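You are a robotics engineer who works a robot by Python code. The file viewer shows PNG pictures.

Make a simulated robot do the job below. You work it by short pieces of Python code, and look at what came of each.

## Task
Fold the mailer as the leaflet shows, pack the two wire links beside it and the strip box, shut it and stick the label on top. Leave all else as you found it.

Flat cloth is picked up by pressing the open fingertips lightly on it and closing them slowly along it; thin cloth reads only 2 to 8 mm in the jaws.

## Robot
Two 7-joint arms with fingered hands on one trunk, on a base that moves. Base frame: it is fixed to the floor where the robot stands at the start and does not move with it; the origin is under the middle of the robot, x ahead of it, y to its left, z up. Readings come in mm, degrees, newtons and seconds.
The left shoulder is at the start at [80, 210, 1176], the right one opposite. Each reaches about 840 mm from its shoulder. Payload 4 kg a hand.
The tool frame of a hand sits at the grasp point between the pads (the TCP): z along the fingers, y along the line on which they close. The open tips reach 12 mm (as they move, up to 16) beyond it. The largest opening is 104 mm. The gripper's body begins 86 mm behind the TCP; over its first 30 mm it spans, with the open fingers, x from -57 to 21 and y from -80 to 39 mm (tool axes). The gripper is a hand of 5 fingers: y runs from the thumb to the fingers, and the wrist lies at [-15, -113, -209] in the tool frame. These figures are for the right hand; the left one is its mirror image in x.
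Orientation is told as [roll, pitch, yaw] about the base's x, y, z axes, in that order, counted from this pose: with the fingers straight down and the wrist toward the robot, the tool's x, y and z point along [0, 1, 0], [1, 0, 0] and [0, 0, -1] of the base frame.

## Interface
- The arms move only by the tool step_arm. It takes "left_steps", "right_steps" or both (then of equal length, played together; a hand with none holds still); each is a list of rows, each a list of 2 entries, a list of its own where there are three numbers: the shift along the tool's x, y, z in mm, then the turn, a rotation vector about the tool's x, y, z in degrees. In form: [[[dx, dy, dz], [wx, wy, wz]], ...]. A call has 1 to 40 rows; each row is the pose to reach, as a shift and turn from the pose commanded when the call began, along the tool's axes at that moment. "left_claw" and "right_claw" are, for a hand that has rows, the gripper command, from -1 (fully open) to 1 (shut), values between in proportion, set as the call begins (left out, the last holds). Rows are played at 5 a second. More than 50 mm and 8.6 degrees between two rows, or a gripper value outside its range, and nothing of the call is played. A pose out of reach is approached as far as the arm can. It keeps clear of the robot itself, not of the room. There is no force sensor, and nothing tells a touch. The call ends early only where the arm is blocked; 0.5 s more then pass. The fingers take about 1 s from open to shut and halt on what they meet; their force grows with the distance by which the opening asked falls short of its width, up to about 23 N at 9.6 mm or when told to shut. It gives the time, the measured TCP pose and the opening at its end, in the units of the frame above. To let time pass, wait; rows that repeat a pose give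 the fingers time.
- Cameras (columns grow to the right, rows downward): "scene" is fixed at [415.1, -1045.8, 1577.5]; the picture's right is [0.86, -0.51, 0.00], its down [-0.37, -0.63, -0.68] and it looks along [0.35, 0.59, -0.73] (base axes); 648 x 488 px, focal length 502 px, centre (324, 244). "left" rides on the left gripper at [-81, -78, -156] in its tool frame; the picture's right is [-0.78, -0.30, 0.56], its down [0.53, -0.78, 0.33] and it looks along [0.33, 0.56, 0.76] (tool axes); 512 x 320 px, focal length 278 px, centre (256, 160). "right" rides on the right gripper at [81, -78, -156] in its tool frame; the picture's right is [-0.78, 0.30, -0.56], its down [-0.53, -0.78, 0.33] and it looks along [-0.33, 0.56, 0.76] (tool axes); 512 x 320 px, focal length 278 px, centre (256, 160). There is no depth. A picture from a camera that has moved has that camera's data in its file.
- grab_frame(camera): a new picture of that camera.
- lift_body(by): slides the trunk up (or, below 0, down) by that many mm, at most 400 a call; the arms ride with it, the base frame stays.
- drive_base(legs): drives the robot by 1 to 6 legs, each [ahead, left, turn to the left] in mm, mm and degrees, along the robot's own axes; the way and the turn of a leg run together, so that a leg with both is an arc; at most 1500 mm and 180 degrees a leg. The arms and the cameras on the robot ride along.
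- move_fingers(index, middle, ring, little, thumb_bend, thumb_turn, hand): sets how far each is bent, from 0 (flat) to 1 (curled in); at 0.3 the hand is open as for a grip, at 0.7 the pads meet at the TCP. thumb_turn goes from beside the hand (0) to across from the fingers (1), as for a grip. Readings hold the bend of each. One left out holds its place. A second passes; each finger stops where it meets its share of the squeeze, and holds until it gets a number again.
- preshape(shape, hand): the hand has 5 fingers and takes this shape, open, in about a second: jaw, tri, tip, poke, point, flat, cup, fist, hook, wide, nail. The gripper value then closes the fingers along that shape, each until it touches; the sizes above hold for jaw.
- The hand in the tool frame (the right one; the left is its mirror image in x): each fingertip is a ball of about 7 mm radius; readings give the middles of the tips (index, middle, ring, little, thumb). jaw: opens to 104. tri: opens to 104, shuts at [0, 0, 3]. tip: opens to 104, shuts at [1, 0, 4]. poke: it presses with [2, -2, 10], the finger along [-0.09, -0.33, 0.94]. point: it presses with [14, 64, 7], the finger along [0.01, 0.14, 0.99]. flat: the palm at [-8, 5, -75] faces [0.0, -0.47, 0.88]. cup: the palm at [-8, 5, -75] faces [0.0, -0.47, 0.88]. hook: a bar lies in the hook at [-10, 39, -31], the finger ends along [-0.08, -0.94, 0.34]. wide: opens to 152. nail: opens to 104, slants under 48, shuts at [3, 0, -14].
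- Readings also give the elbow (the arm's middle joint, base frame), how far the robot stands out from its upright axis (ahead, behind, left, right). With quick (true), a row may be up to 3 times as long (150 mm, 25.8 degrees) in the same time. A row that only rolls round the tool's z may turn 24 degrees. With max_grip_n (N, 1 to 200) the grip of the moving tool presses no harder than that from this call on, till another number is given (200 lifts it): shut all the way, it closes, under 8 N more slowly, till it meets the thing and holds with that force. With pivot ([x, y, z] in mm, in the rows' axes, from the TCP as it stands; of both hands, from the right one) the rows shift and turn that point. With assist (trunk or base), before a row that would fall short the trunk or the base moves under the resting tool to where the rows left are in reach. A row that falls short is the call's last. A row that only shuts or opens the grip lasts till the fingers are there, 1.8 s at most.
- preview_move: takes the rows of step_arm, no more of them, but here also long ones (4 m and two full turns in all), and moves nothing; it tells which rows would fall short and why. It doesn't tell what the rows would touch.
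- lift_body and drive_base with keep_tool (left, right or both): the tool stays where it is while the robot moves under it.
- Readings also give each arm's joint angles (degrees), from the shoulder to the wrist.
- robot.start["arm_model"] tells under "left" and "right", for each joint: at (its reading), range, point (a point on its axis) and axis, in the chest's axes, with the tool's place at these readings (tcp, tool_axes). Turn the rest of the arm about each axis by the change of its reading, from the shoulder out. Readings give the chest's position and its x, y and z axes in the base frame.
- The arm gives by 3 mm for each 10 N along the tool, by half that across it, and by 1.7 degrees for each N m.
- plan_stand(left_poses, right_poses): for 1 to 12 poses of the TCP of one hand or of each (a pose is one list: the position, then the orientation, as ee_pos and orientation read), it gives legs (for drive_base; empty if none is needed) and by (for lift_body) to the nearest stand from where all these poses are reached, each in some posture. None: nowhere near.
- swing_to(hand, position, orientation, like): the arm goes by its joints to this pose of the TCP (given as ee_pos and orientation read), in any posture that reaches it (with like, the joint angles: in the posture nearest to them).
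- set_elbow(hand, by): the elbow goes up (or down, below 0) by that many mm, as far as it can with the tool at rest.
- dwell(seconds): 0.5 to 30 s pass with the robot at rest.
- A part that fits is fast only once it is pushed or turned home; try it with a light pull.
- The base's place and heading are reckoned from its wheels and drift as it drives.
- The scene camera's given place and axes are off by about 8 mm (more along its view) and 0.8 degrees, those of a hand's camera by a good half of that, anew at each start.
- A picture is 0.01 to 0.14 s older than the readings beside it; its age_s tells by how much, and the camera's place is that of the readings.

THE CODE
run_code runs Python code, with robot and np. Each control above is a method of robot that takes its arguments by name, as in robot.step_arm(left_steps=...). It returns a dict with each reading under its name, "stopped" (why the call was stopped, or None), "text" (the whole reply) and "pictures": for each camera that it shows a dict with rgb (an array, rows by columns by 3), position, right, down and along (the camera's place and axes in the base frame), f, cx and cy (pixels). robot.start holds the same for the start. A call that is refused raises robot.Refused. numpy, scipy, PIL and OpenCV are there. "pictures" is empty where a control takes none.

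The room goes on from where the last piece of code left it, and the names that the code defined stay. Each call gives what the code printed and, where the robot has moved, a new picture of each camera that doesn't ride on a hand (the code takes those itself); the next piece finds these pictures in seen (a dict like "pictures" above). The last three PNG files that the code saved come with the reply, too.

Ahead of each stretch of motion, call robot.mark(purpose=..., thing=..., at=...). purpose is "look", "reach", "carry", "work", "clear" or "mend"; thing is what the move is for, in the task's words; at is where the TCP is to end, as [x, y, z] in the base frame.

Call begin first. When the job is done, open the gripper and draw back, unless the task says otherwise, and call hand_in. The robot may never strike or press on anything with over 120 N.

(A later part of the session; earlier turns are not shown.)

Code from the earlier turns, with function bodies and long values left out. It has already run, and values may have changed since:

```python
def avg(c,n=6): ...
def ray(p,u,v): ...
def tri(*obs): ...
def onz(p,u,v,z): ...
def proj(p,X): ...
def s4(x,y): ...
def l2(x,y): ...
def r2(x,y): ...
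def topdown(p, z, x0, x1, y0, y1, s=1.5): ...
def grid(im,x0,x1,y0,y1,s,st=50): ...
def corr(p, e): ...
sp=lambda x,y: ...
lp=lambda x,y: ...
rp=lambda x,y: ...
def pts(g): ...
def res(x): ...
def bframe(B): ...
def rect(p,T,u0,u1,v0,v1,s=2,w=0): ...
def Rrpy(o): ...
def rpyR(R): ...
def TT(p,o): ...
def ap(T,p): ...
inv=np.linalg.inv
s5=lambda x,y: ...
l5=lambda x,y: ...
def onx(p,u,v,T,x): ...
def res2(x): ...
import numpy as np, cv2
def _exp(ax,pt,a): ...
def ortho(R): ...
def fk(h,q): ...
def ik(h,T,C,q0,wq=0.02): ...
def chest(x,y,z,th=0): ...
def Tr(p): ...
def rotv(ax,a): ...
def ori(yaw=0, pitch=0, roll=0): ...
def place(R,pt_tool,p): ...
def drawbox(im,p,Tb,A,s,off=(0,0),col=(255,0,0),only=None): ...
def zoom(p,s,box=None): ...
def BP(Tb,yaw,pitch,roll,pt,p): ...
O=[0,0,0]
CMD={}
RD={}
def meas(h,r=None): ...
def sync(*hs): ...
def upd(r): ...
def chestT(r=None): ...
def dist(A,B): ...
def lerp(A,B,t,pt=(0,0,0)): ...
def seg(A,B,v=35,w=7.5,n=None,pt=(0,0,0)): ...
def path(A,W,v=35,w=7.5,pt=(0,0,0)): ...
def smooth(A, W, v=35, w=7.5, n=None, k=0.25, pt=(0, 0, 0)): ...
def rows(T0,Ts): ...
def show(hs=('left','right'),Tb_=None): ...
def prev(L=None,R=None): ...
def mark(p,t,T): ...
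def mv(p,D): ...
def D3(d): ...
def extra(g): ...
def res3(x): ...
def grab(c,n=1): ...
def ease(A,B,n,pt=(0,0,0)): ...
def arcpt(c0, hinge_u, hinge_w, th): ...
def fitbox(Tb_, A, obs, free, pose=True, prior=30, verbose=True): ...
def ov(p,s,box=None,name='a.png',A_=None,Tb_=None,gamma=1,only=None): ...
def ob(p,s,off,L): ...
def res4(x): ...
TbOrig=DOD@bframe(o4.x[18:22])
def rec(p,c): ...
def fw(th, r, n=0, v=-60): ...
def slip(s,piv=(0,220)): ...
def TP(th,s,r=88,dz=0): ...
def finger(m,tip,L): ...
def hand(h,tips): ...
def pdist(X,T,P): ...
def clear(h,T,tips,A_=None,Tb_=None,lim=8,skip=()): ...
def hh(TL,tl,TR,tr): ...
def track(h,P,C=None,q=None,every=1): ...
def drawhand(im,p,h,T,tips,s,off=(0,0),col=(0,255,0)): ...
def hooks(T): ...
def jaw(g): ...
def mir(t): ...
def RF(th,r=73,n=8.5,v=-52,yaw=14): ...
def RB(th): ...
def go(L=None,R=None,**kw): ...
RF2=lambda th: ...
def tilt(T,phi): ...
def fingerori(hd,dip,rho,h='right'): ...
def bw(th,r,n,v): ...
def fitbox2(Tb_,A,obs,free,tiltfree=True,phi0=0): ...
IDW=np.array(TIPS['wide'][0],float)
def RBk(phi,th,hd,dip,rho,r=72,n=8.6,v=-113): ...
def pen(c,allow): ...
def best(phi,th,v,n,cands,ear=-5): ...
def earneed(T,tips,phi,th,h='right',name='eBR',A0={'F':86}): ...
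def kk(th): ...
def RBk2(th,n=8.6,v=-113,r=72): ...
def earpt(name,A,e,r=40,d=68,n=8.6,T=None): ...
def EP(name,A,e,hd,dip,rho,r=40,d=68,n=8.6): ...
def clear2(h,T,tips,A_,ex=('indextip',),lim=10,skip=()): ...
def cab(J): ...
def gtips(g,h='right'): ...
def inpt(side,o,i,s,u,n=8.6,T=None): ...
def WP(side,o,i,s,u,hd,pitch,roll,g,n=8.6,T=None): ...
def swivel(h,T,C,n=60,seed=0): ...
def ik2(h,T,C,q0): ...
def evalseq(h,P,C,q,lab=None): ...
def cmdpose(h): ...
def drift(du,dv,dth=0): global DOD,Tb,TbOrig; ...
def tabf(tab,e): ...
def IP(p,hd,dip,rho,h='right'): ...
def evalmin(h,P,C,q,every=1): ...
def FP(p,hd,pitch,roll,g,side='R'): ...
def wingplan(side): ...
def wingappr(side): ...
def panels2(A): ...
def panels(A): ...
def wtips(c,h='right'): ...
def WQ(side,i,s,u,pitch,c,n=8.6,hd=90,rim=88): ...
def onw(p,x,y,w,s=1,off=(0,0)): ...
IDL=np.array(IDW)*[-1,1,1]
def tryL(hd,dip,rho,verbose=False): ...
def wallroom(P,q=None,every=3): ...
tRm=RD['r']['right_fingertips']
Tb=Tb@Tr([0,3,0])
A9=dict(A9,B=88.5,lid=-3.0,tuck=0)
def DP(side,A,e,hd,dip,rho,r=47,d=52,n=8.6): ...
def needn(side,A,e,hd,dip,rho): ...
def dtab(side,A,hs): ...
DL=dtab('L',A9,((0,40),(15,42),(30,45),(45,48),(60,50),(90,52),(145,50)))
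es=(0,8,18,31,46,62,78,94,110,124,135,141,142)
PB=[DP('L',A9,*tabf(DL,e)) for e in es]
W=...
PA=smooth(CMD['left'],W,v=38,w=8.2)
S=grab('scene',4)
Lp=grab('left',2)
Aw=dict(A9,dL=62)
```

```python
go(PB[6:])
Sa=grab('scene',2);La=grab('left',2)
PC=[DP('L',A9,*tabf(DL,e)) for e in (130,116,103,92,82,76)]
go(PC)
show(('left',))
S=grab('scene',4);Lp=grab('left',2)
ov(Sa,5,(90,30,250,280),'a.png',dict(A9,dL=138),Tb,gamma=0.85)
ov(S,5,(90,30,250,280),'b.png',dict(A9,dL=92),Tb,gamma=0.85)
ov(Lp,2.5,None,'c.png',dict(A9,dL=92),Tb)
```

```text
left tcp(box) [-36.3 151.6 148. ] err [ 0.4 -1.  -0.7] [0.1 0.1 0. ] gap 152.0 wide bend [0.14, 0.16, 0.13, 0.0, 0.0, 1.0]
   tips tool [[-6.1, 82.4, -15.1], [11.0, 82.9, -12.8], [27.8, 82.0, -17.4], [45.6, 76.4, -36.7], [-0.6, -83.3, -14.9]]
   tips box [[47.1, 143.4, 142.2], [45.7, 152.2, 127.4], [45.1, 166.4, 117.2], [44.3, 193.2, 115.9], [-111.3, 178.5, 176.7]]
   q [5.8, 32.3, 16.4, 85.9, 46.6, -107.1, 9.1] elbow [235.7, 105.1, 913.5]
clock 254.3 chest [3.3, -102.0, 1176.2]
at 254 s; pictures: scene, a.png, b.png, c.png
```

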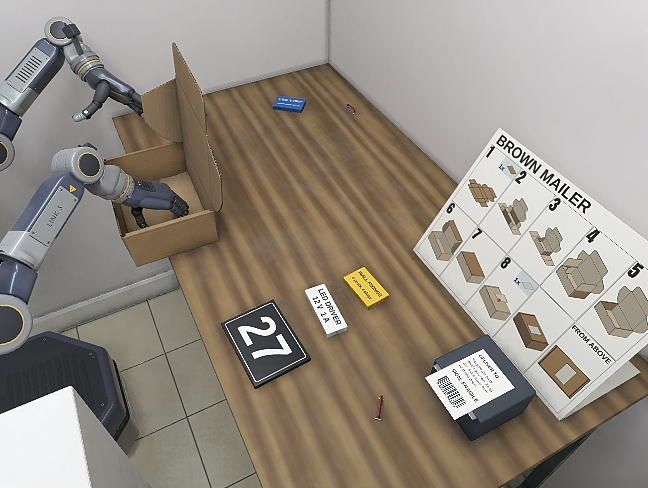

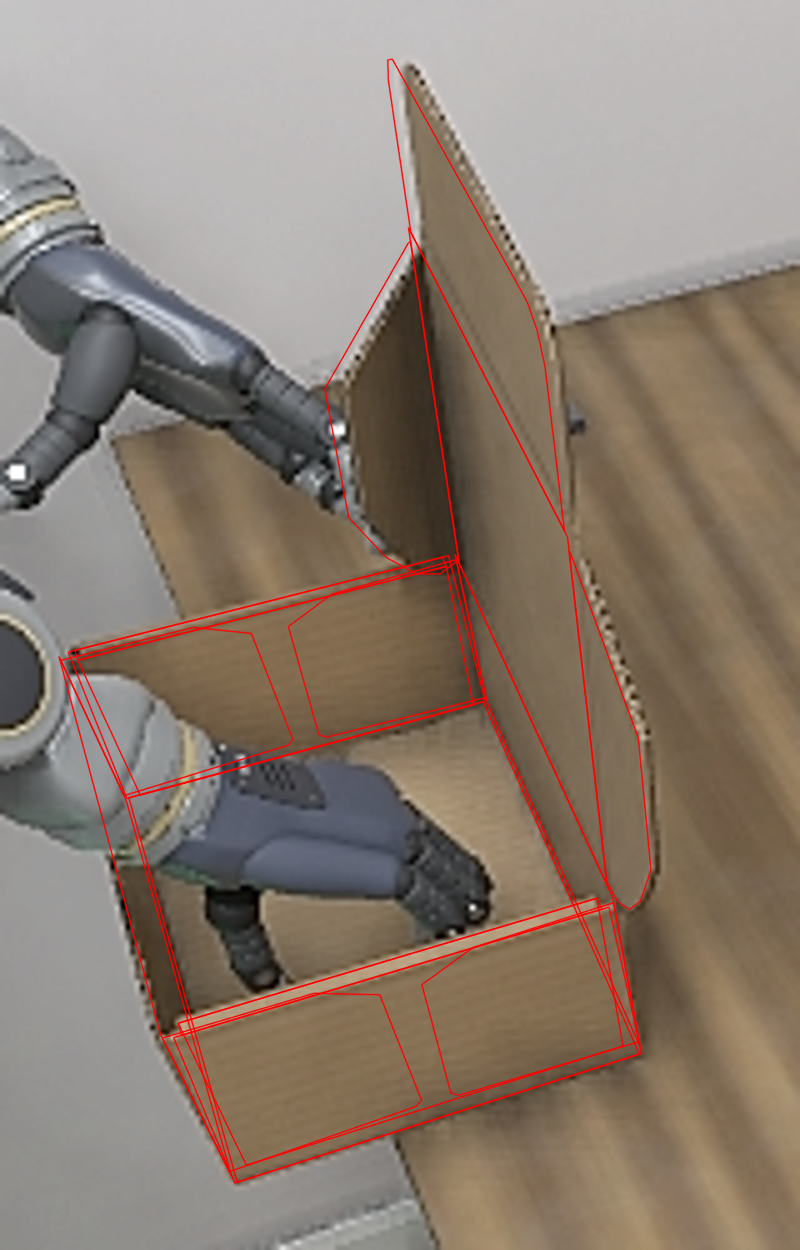

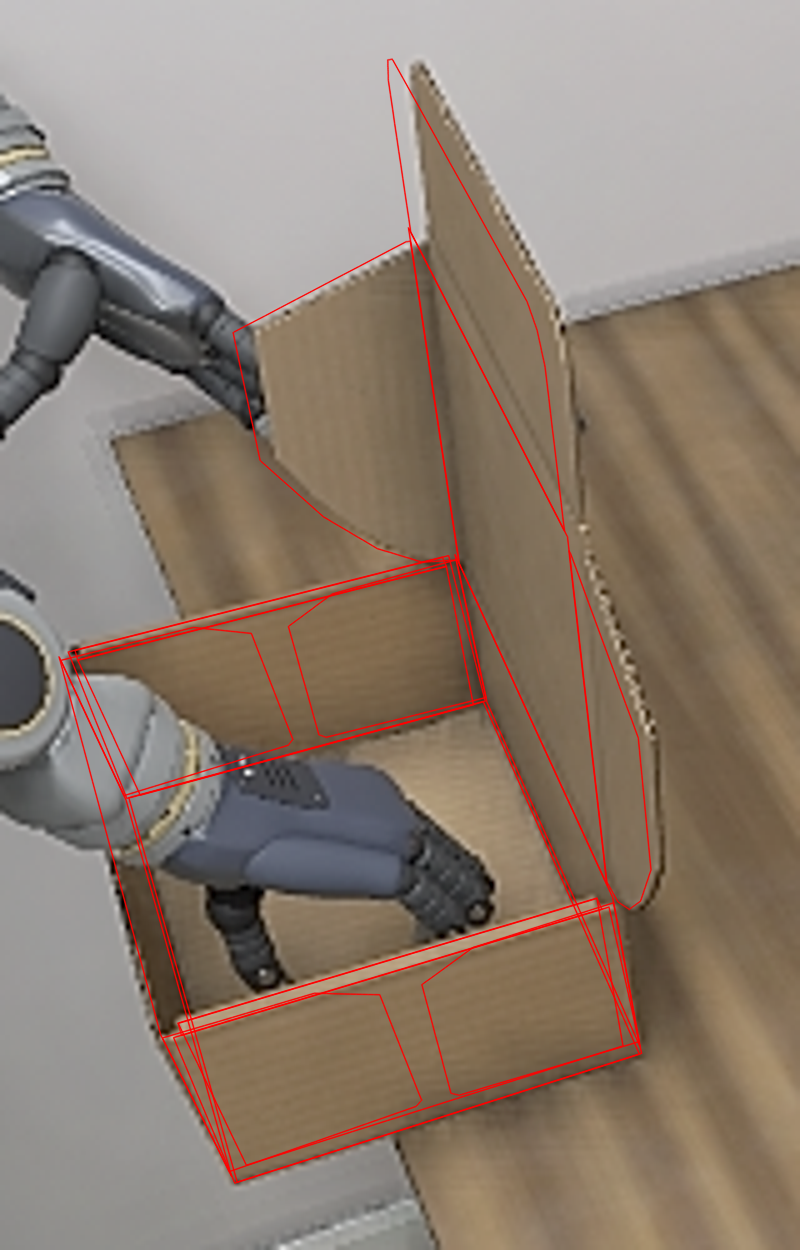

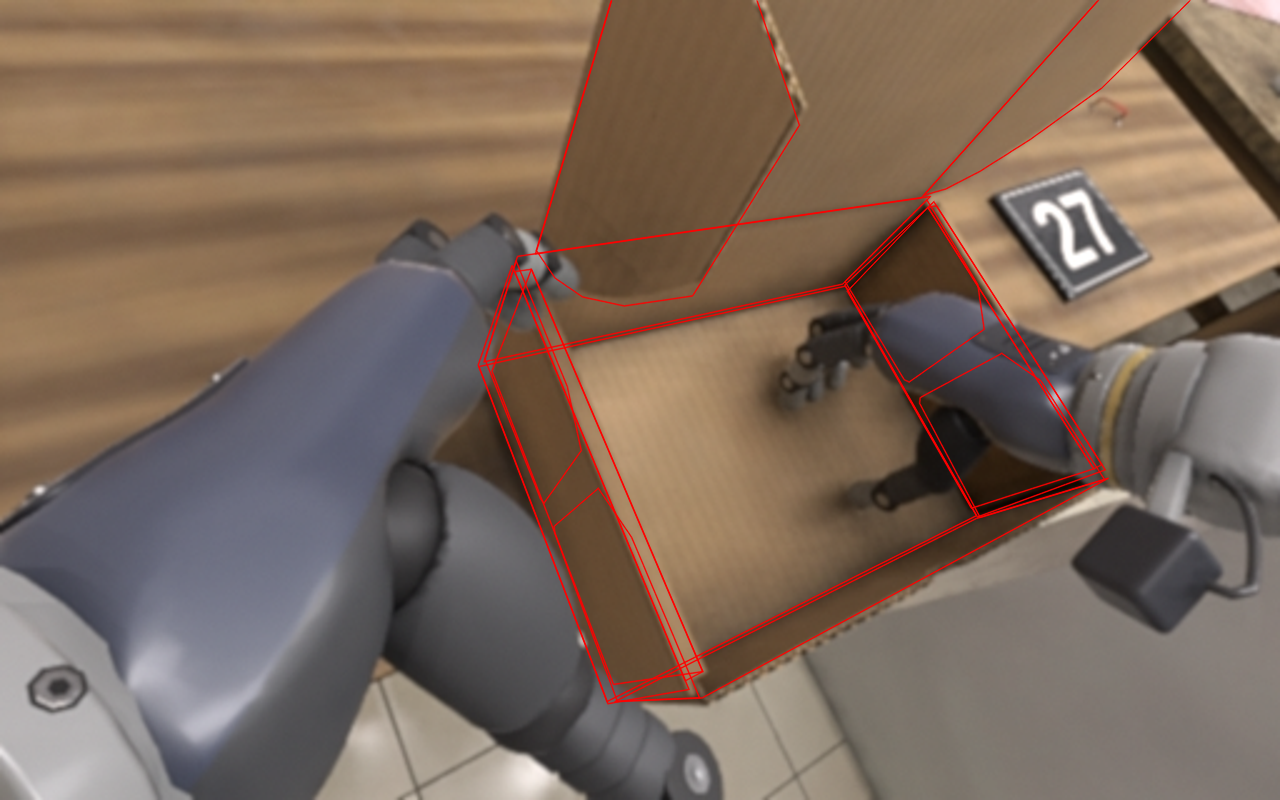

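```python
print(A9);show()
ps=grab('scene',4);pl=grab('left',3);pr=grab('right',3)
A9['dL']=95;A9['lid']=-6
ov(ps,2,None,'a.png',A9)
ov(pl,2,None,'b.png',A9)
ov(pr,2,None,'c.png',A9)
print(ap(inv(TbOrig),Tb[:3,3]),np.degrees(np.arctan2(*(inv(TbOrig)@Tb)[[1,0],0])))
import dis
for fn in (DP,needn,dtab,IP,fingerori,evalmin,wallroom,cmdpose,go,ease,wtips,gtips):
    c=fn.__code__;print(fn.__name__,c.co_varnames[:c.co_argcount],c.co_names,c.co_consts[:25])
```

```text
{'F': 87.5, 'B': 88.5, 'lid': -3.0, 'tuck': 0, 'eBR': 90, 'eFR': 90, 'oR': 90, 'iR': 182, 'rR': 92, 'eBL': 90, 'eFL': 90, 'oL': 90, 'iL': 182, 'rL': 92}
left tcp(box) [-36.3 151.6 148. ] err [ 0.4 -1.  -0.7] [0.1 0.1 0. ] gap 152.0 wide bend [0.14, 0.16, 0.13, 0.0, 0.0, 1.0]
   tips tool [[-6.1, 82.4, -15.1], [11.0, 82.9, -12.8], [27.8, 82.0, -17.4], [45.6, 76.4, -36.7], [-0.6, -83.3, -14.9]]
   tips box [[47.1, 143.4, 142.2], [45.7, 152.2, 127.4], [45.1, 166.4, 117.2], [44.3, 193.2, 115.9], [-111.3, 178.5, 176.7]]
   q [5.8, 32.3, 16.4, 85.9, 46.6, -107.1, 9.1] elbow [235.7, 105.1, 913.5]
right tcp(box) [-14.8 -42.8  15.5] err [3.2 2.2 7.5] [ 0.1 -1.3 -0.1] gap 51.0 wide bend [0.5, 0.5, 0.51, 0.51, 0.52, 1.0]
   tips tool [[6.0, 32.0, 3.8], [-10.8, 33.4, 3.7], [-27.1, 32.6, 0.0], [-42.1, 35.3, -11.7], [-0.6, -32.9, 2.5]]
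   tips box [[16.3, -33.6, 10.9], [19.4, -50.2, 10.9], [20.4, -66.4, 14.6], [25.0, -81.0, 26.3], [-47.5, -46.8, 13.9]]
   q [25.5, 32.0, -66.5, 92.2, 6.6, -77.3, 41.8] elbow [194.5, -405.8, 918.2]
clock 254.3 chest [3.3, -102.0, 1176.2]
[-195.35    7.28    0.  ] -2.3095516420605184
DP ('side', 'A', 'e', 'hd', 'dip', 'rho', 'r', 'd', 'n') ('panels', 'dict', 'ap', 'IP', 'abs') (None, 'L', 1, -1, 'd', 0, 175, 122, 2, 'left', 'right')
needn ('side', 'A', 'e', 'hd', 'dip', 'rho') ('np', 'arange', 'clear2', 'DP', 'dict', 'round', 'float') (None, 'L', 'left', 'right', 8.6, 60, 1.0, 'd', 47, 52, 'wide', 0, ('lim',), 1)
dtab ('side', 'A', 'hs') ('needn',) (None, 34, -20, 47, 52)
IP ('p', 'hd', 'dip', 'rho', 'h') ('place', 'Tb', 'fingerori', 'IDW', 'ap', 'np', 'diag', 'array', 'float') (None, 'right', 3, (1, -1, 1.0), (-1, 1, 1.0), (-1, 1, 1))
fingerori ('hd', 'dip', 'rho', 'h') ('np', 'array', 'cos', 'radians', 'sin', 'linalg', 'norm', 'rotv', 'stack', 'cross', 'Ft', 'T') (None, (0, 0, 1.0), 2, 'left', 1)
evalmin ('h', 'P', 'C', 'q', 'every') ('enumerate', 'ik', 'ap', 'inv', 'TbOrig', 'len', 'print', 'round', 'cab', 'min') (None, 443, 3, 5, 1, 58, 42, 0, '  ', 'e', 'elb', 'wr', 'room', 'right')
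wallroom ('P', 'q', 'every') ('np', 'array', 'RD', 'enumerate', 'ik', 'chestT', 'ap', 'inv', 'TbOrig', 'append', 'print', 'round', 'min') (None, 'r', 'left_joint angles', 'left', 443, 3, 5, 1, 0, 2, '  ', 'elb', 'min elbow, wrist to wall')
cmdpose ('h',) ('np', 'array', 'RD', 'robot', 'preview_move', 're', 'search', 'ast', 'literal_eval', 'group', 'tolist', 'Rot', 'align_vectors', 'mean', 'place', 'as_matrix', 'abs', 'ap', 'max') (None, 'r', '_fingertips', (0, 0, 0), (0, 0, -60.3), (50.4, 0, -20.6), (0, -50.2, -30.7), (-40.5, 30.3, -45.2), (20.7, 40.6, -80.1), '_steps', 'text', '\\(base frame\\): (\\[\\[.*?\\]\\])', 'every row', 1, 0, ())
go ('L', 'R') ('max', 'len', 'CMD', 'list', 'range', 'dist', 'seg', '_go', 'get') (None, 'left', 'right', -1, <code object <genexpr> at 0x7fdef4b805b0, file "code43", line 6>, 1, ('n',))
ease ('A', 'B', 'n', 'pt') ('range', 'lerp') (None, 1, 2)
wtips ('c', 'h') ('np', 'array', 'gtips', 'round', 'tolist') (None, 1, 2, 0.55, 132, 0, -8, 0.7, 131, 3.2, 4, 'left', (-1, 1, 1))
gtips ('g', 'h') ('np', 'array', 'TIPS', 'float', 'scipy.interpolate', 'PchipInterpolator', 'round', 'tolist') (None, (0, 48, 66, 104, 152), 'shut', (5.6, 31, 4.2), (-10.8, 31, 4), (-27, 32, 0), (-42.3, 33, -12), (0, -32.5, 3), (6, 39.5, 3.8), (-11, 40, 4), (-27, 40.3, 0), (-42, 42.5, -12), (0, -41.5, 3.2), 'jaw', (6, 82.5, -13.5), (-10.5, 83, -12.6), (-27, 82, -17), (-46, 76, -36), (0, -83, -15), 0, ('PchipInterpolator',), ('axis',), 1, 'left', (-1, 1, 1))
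at 254 s; pictures: a.png, b.png, c.png
```

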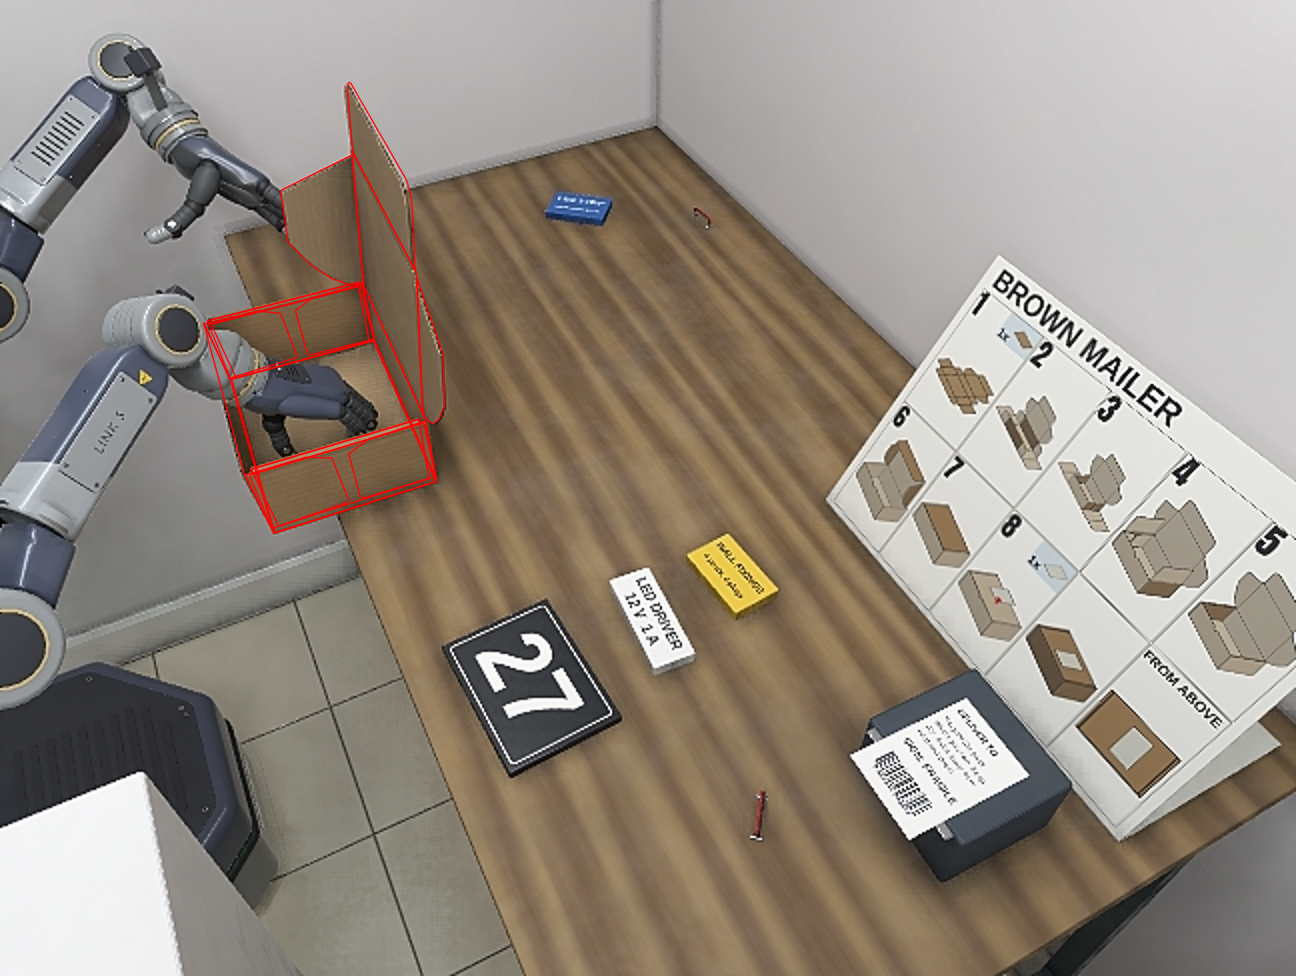

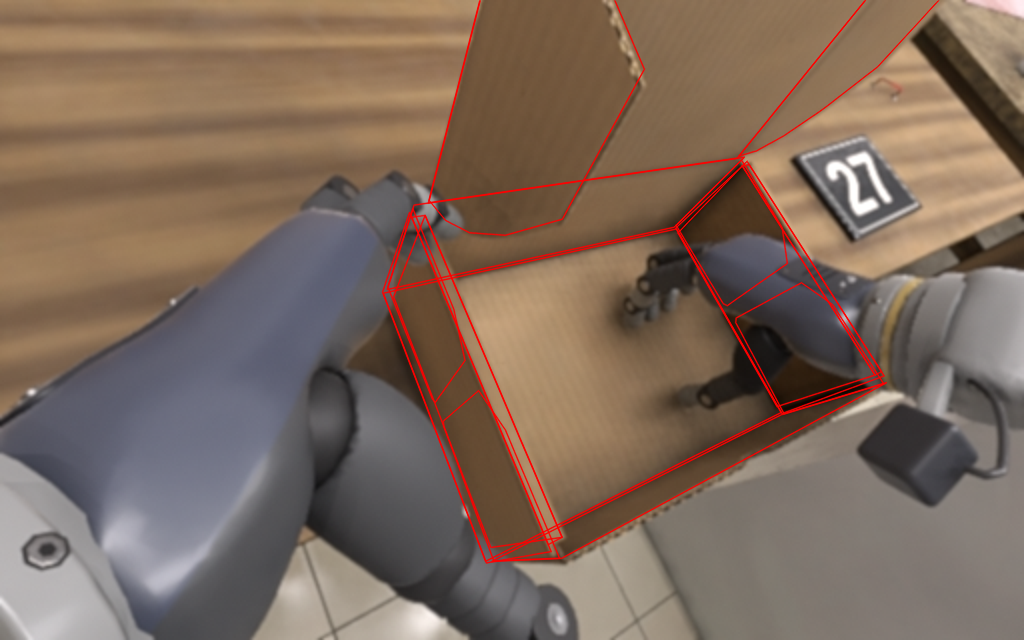

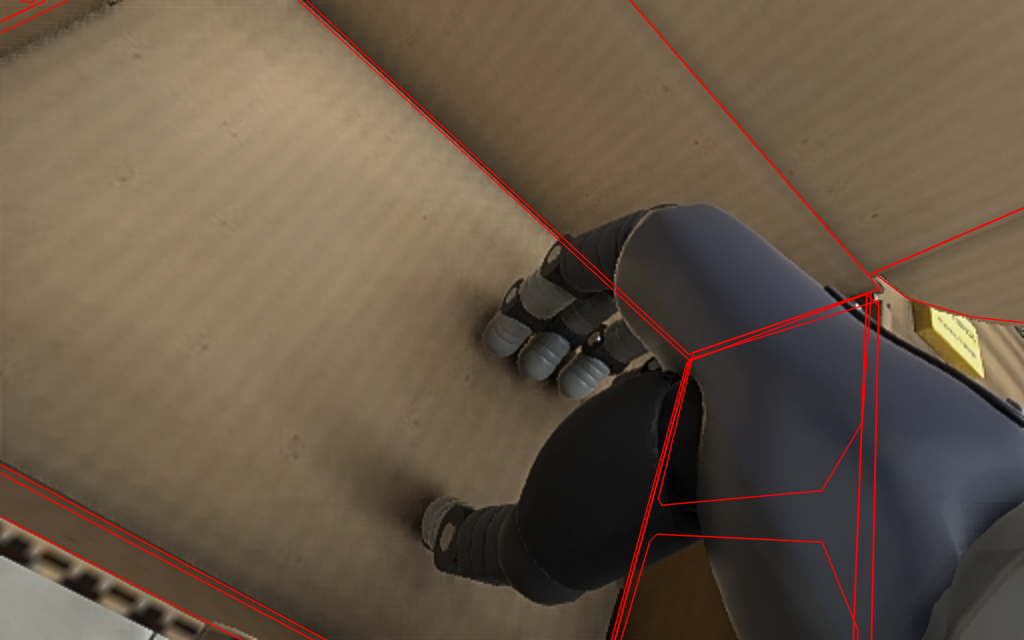

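```python
tabR=dtab('R',A9,((0,40),(15,42),(30,45),(45,48),(60,50),(90,52),(145,50)))
print(tabR)
LH=BP(Tb,-4,-2.8,0,O,[-20,40,8])
LHa=BP(Tb,-4,-2.8,0,O,[-20,40,30])
WL=[lerp(CMD['left'],BP(Tb,-4,-2.8,0,O,[-45,150,140]),0.5)@np.eye(4),BP(Tb,-6,0,0,O,[-45,60,135]),BP(Tb,-4,-2.8,0,O,[-24,40,75]),LHa]
WL[0][:3,3]=ap(Tb,[-55,150,148])
WR=[BP(Tb,6,-2.8,0,O,[-20,-45,70]),BP(Tb,8,2,0,O,[-35,-65,135]),IP([20,-185,150],20,42,-25),IP([70,-210,146],23,36,-25),IP([140,-209,138],27,34,-20),DP('R',A9,*tabf(tabR,0))]
PR=smooth(CMD['right'],WR,v=32,w=7)
PLs=smooth(CMD['left'],WL,v=26,w=6.5)
print(len(PR),len(PLs))
n0=3
PL=[CMD['left']]*n0+PLs
n=max(len(PL),len(PR))
for i in range(n):
    TL=PL[min(i,len(PL)-1)];TR=PR[min(i,len(PR)-1)]
    tl=wtips(-1 if i<3 else 0.33,'left');tr=wtips(0.33 if i<3 else -1)
    print(i,ap(inv(Tb),TL[:3,3]).round(0),clear('left',TL,tl,A9,lim=10),'|',ap(inv(Tb),TR[:3,3]).round(0),clear('right',TR,tr,A9,lim=10),hh(TL,tl,TR,tr))
evalmin('right',PR,chestT(),np.array(RD['r']['right_joint angles']),3)
evalmin('left',PL,chestT(),np.array(RD['r']['left_joint angles']),3)
prev(PL,PR)
```

```text
[(0, 40, 34, -20, 47, 52, 44.6), (15, 42, 34, -20, 47, 52, 27.6), (30, 45, 34, -20, 47, 52, 15.6), (45, 48, 34, -20, 47, 52, 8.6), (60, 50, 34, -20, 47, 52, 8.6), (90, 52, 34, -20, 47, 52, 8.6), (145, 50, 34, -20, 47, 52, 8.6)]
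17 13
0 [-37. 153. 149.] {} | [-19. -45.  38.] {} (117, 'thumbtip', 'cam')
1 [-37. 153. 149.] {} | [-21. -47.  68.] {} (129, 'thumbtip', 'cam')
2 [-37. 153. 149.] {} | [-26. -54.  98.] {} (147, 'thumbtip', 'cam')
3 [-41. 152. 149.] {} | [-33. -66. 124.] {} (182, 'thumb', 'cam')
4 [-45. 151. 148.] {} | [-38. -79. 135.] {} (186, 'cam', 'cam')
5 [-48. 149. 148.] {} | [-41. -91. 141.] {} (186, 'cam', 'cam')
6 [-51. 144. 147.] {} | [ -44. -101.  146.] {} (183, 'cam', 'cam')
7 [-52. 133. 146.] {} | [ -46. -112.  149.] {} (177, 'cam', 'cam')
8 [-51. 118. 143.] {} | [ -48. -122.  152.] {} (169, 'cam', 'cam')
9 [-49.  99. 141.] {} | [ -49. -133.  154.] {} (161, 'cam', 'cam')
10 [-46.  78. 134.] {} | [ -48. -146.  157.] {} (153, 'cam', 'cam')
11 [-40.  59. 121.] {} | [ -40. -162.  157.] {} (130, 'cam', 'thumbtip')
12 [-33.  49. 101.] {} | [ -15. -177.  153.] {} (123, 'cam', 'thumbtip')
13 [-26.  43.  78.] {} | [  14. -183.  149.] {'dR': ('indextip', 9.4)} (116, 'cam', 'thumbtip')
14 [-22.  40.  54.] {} | [  44. -183.  146.] {'dR': ('index', 9.4)} (112, 'cam', 'thumbtip')
15 [-20.  40.  30.] {} | [  59. -176.  142.] {'dR': ('index', 6.8)} (113, 'cam', 'thumbtip')
16 [-20.  40.  30.] {} | [  58. -168.  139.] {'dR': ('index', -0.9)} (115, 'cam', 'thumbtip')
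   0 e 0 [ 24.  35. -65.  94.  10. -82.  41.] elb [ 207. -407.  925.] wr [ 402. -205. 1033.] room 142
   3 e 0 [ 28.  39. -60. 108.  15. -93.  40.] elb [ 215. -422.  936.] wr [ 373. -235. 1111.] room 127
   6 e 0 [ 37.  32. -51. 114.  24. -93.  43.] elb [ 175. -423.  917.] wr [ 359. -306. 1124.] room 126
   9 e 0 [ 44.  26. -42. 115.  34. -92.  47.] elb [ 140. -411.  900.] wr [ 346. -371. 1116.] room 138
   12 e 0 [ 49.  25. -35. 105.  47. -85.  41.] elb [ 128. -410.  897.] wr [ 361. -447. 1084.] room 133
   15 e 0 [ 41.  37. -32.  80.  60. -77.  30.] elb [ 183. -441.  928.] wr [ 451. -483. 1058.] room 101
   16 e 0 [ 40.  40. -32.  75.  65. -79.  23.] elb [ 196. -445.  937.] wr [ 469. -487. 1055.] room 97
   0 e 0 [   9.   32.   11.   85.   49. -105.   10.] elb [235. 116. 912.] wr [ 479.  202. 1065.] room 48
   3 e 0 [  16.   31.   -1.   90.   50. -103.   13.] elb [228. 137. 910.] wr [ 468.  188. 1082.] room 63
   6 e 0 [  19.   31.  -14.  101.   37. -102.   15.] elb [222. 146. 908.] wr [ 435.  131. 1119.] room 104
   9 e 0 [ 11.  31. -27. 108.  18. -99.  21.] elb [227. 133. 909.] wr [ 403.   31. 1130.] room 117
   12 e 0 [  2.  31. -36. 100.   2. -93.  28.] elb [234. 114. 911.] wr [ 397.  -61. 1093.] room 135
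   15 e 0 [  2.  27. -38.  90.  -1. -81.  30.] elb [213. 114. 901.] wr [ 413.  -73. 1025.] room 136
left every row is in reach
left fingertips at the last pose, as now bent (base frame): [[593.0, -124.0, 821.0], [597.0, -108.0, 819.0], [600.0, -91.0, 823.0], [598.0, -74.0, 843.0], [431.0, -91.0, 829.0]]
right every row is in reach
right fingertips at the last pose, as now bent (base frame): [[603.0, -315.0, 914.0], [598.0, -325.0, 901.0], [595.0, -338.0, 890.0], [594.0, -357.0, 886.0], [537.0, -314.0, 925.0]]
at 254 s; pictures: scene
```

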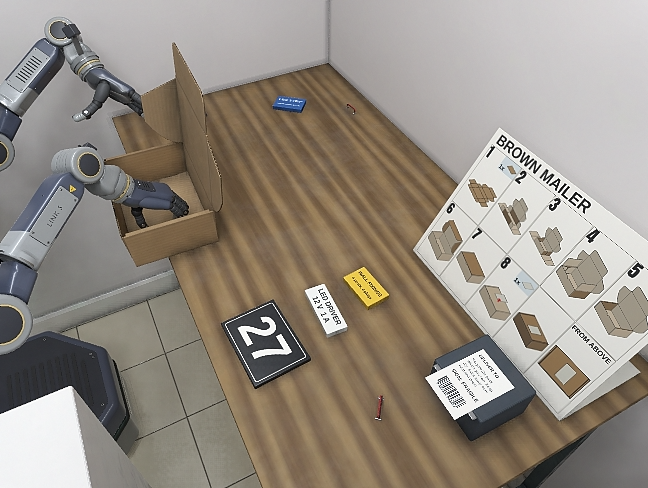

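```python
PL=PLs+seg(LHa,LH,n=3)
PR2=PR[:16]
print(len(PL),len(PR2),[hh(PL[i],wtips(0.33,'left'),PR2[i],wtips(-1))[0] for i in range(16)])
mark('reach','mailer: right dust flap',PR2[-1])
go(PL[:3],PR2[:3],lc=0.33)
go(PL[3:],PR2[3:],rc=-1)
show()
ps=grab('scene',4);pl=grab('left',3);pr=grab('right',3)
ov(ps,3,(0,0,330,300),'a.png',A9)
ov(pl,2,None,'b.png',A9)
ov(pr,2,None,'c.png',A9)
```

```text
16 16 [108, 123, 127, 115, 106, 96, 84, 71, 70, 89, 84, 77, 83, 92, 101, 109]
left tcp(box) [-16.6  39.   15. ] err [ 3.4 -1.   7. ] [-0.4 -1.4 -0.1] gap 50.7 wide bend [0.52, 0.52, 0.5, 0.5, 0.5, 1.0]
   tips tool [[-5.3, 30.9, 1.9], [11.2, 30.5, 2.6], [27.2, 33.2, 0.5], [43.0, 34.3, -11.7], [0.0, -33.7, 2.9]]
   tips box [[13.8, 31.5, 12.4], [14.5, 48.0, 11.6], [18.4, 63.7, 13.5], [20.9, 79.5, 25.6], [-50.3, 41.4, 12.9]]
   q [-14.0, 21.2, -15.2, 88.6, -7.8, -75.9, 22.8] elbow [179.8, 82.0, 890.6]
right tcp(box) [  59.9 -177.3  141.1] err [ 0.5 -1.2 -0.8] [0.3 0.1 0.2] gap 151.5 wide bend [0.14, 0.16, 0.13, 0.0, 0.0, 1.0]
   tips tool [[6.7, 80.9, -14.4], [-10.6, 83.3, -13.4], [-27.7, 82.6, -16.6], [-46.1, 77.9, -38.1], [0.5, -84.1, -14.4]]
   tips box [[140.5, -193.5, 135.6], [138.4, -202.8, 121.0], [133.6, -215.1, 109.6], [125.6, -242.7, 108.8], [-20.5, -180.0, 169.6]]
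   q [41.9, 37.5, -32.4, 80.3, 60.9, -76.7, 29.6] elbow [183.3, -443.5, 928.6]
clock 258.8 chest [2.8, -102.4, 1177.5]
at 259 s; pictures: scene, a.png, b.png, c.png
```

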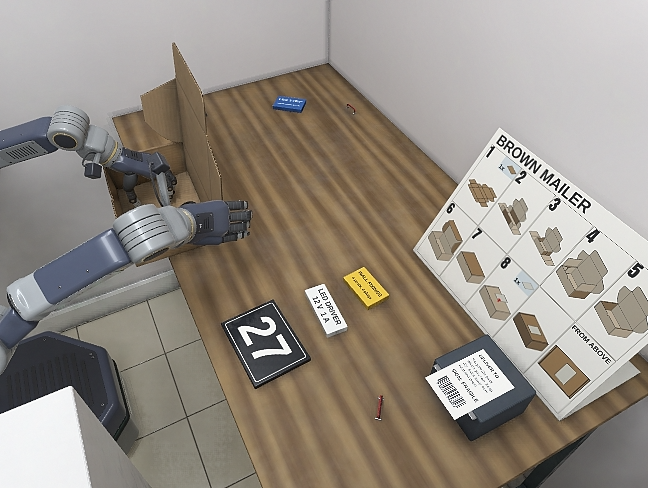

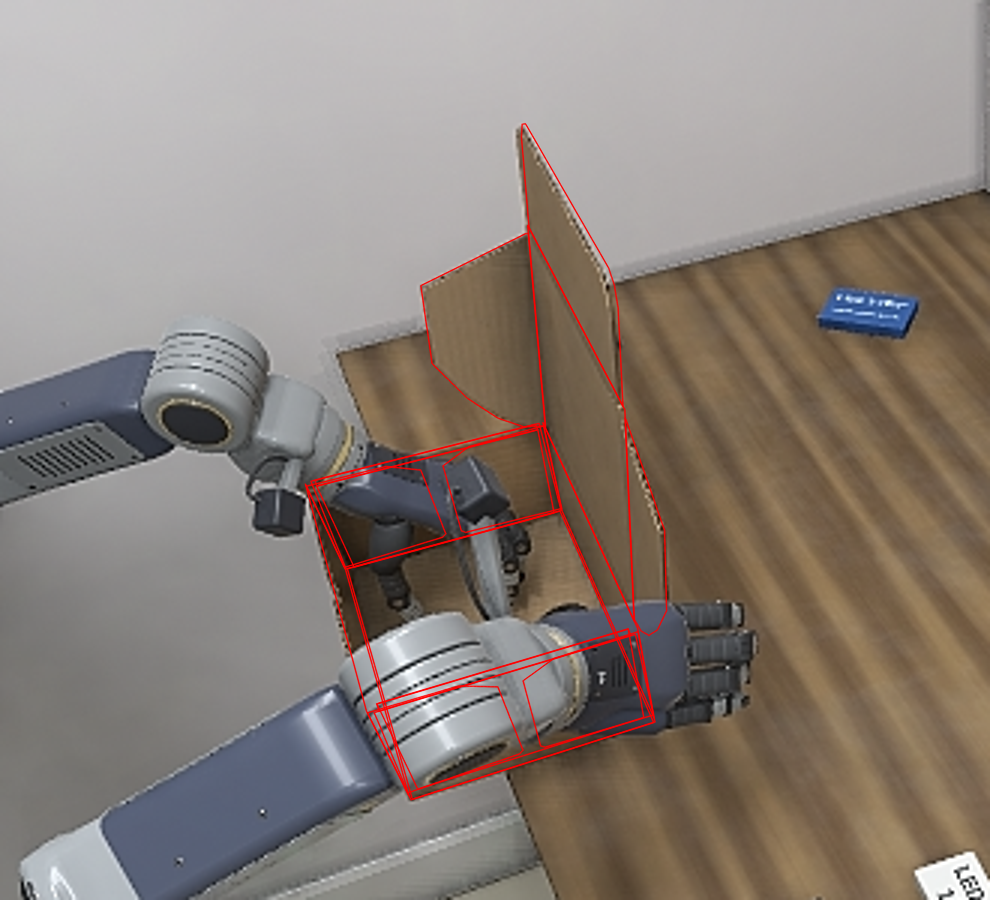

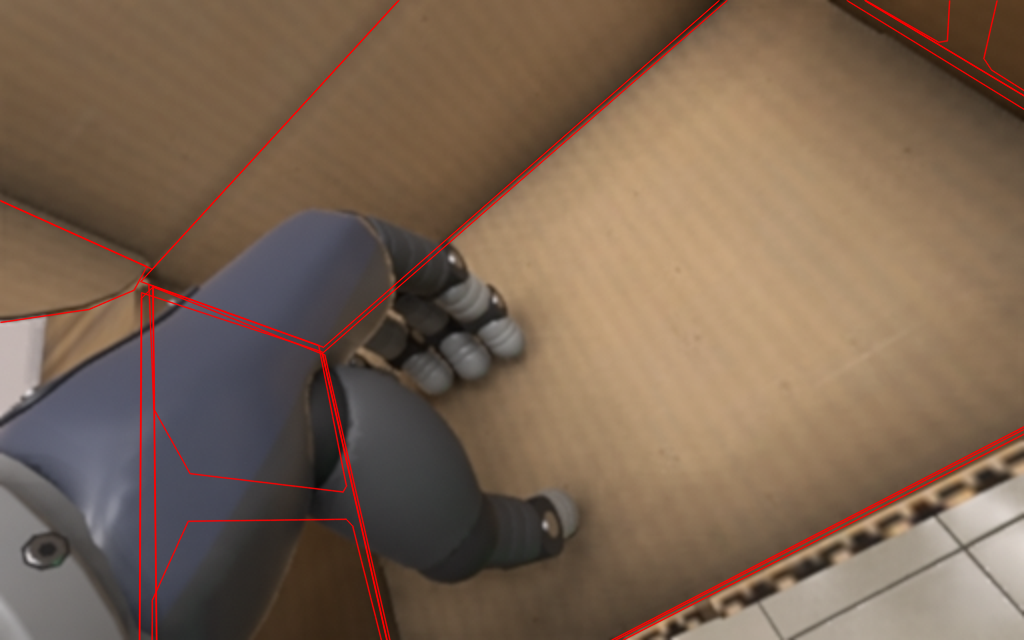

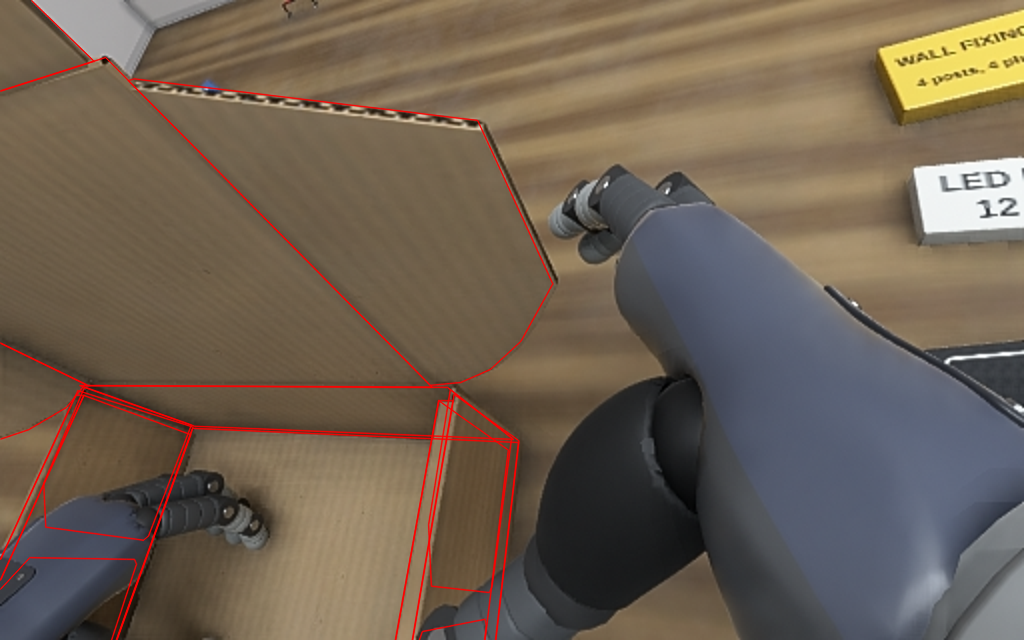

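```python
es=[0,12,24,36,48,60,72,84,96,108,119,128,135,140]
PF=[DP('R',A9,*tabf(tabR,e)) for e in es]
tl=RD['r']['left_fingertips']
for e,T in zip(es,PF):
    print(e,ap(inv(Tb)@T,IDW).round(0),clear2('right',T,'wide',dict(A9,dR=e),lim=8),hh(CMD['left'],tl,T,'wide'),clear('left',CMD['left'],tl,dict(A9,dR=e),lim=15,skip=('base','table')))
evalmin('right',PF,chestT(),np.array(RD['r']['right_joint angles']),3)
prev(None,PF)
```

```text
0 [ 141. -174.  132.] {'dR': ('index', 0.2)} (130, 'cam', 'thumbtip') {'F': ('thumb', 12.1)}
12 [ 116. -179.  135.] {'dR': ('index', 0.5)} (129, 'cam', 'thumbtip') {'F': ('thumb', 12.1)}
24 [  94. -178.  138.] {'dR': ('index', 1.3)} (127, 'cam', 'thumbtip') {'F': ('thumb', 12.1)}
36 [  76. -172.  140.] {'dR': ('index', 1.3)} (124, 'cam', 'thumbtip') {'F': ('thumb', 12.1)}
48 [  64. -163.  142.] {'dR': ('index', 1.9)} (120, 'cam', 'thumbtip') {'F': ('thumb', 12.1)}
60 [  56. -155.  143.] {'dR': ('index', 6.3)} (116, 'cam', 'thumbtip') {'F': ('thumb', 12.1)}
72 [  50. -146.  144.] {} (109, 'cam', 'thumbtip') {'F': ('thumb', 12.1)}
84 [  46. -136.  144.] {} (101, 'cam', 'thumbtip') {'F': ('thumb', 12.1)}
96 [  44. -125.  145.] {} (91, 'cam', 'thumbtip') {'F': ('thumb', 12.1)}
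108 [  45. -114.  145.] {} (79, 'cam', 'thumbtip') {'F': ('thumb', 12.1)}
119 [  47. -104.  144.] {} (68, 'cam', 'thumbtip') {'F': ('thumb', 12.1)}
128 [ 50. -97. 144.] {'dR': ('middletip', 7.5)} (60, 'cam', 'thumbtip') {'F': ('thumb', 12.1)}
135 [ 54. -91. 143.] {'dR': ('middletip', 6.7)} (54, 'cam', 'thumbtip') {'F': ('thumb', 12.1)}
140 [ 57. -88. 143.] {'dR': ('middletip', 6.1)} (50, 'cam', 'thumbtip') {'F': ('thumb', 12.1)}
   0 e 0 [ 40.  40. -32.  75.  65. -78.  23.] elb [ 195. -447.  939.] wr [ 469. -487. 1055.] room 96
   3 e 0 [ 47.  35. -33.  85.  67. -88.  21.] elb [ 163. -443.  922.] wr [ 423. -497. 1064.] room 93
   6 e 0 [ 47.  33. -34.  89.  68. -92.  21.] elb [ 157. -437.  917.] wr [ 414. -482. 1067.] room 103
   9 e 0 [ 44.  31. -36.  93.  67. -90.  24.] elb [ 157. -428.  913.] wr [ 413. -451. 1068.] room 119
   12 e 0 [ 41.  31. -37.  93.  65. -86.  27.] elb [ 163. -423.  913.] wr [ 422. -426. 1067.] room 126
   13 e 0 [ 41.  32. -37.  92.  64. -85.  27.] elb [ 165. -423.  914.] wr [ 424. -423. 1066.] room 126
right every row is in reach
right fingertips at the last pose, as now bent (base frame): [[576.0, -240.0, 924.0], [575.0, -250.0, 910.0], [573.0, -263.0, 899.0], [570.0, -291.0, 898.0], [415.0, -259.0, 959.0]]
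at 259 s; pictures: scene
```

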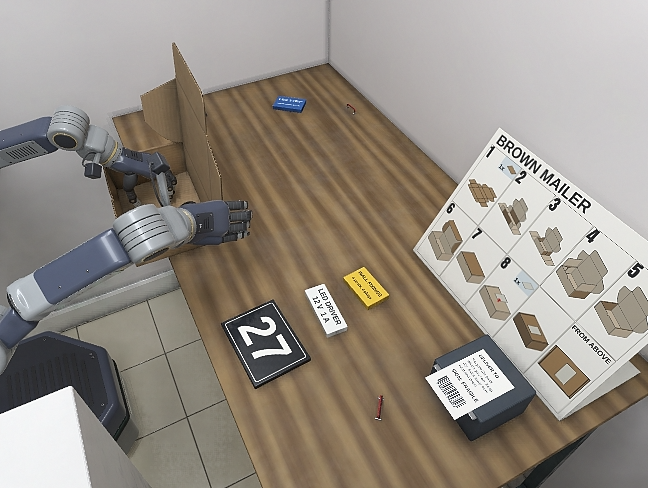

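```python
mark('work','mailer: right dust flap',PF[-1])
go(None,PF)
show()
ps=grab('scene',4);pl=grab('left',3);pr=grab('right',3)
Ax=dict(A9,dR=140)
ov(ps,3,(0,0,330,300),'a.png',Ax)
ov(pr,2,None,'c.png',Ax)
```

```text
left tcp(box) [-17.5  39.   14. ] err [ 2.5 -1.   6. ] [-0.3 -1.6 -0.3] gap 52.3 wide bend [0.5, 0.5, 0.5, 0.5, 0.5, 1.0]
   tips tool [[-5.7, 32.9, 3.9], [11.6, 34.0, 3.6], [27.2, 33.2, 0.5], [43.0, 34.3, -11.7], [0.0, -33.7, 2.9]]
   tips box [[14.8, 30.8, 9.4], [17.1, 48.0, 9.6], [17.6, 63.6, 12.7], [20.1, 79.3, 24.8], [-51.2, 41.5, 11.8]]
   q [-13.9, 21.2, -15.2, 88.8, -7.8, -76.0, 22.7] elbow [182.7, 80.2, 888.8]
right tcp(box) [-27.6 -97.6 151.4] err [-1.7 -1.5  1.5] [-0.   0.1  0.1] gap 151.6 wide bend [0.14, 0.16, 0.13, 0.0, 0.0, 1.0]
   tips tool [[6.2, 81.8, -14.0], [-10.6, 83.3, -13.4], [-27.7, 82.6, -16.6], [-46.1, 77.9, -38.1], [0.5, -84.1, -14.4]]
   tips box [[55.0, -89.7, 145.3], [55.1, -99.5, 131.5], [54.0, -112.7, 120.2], [54.3, -141.4, 119.5], [-103.8, -123.3, 179.8]]
   q [40.7, 31.6, -36.9, 92.9, 64.3, -85.6, 28.0] elbow [164.7, -425.7, 912.0]
clock 262.1 chest [1.7, -101.9, 1174.3]
at 262 s; pictures: scene, a.png, c.png
```

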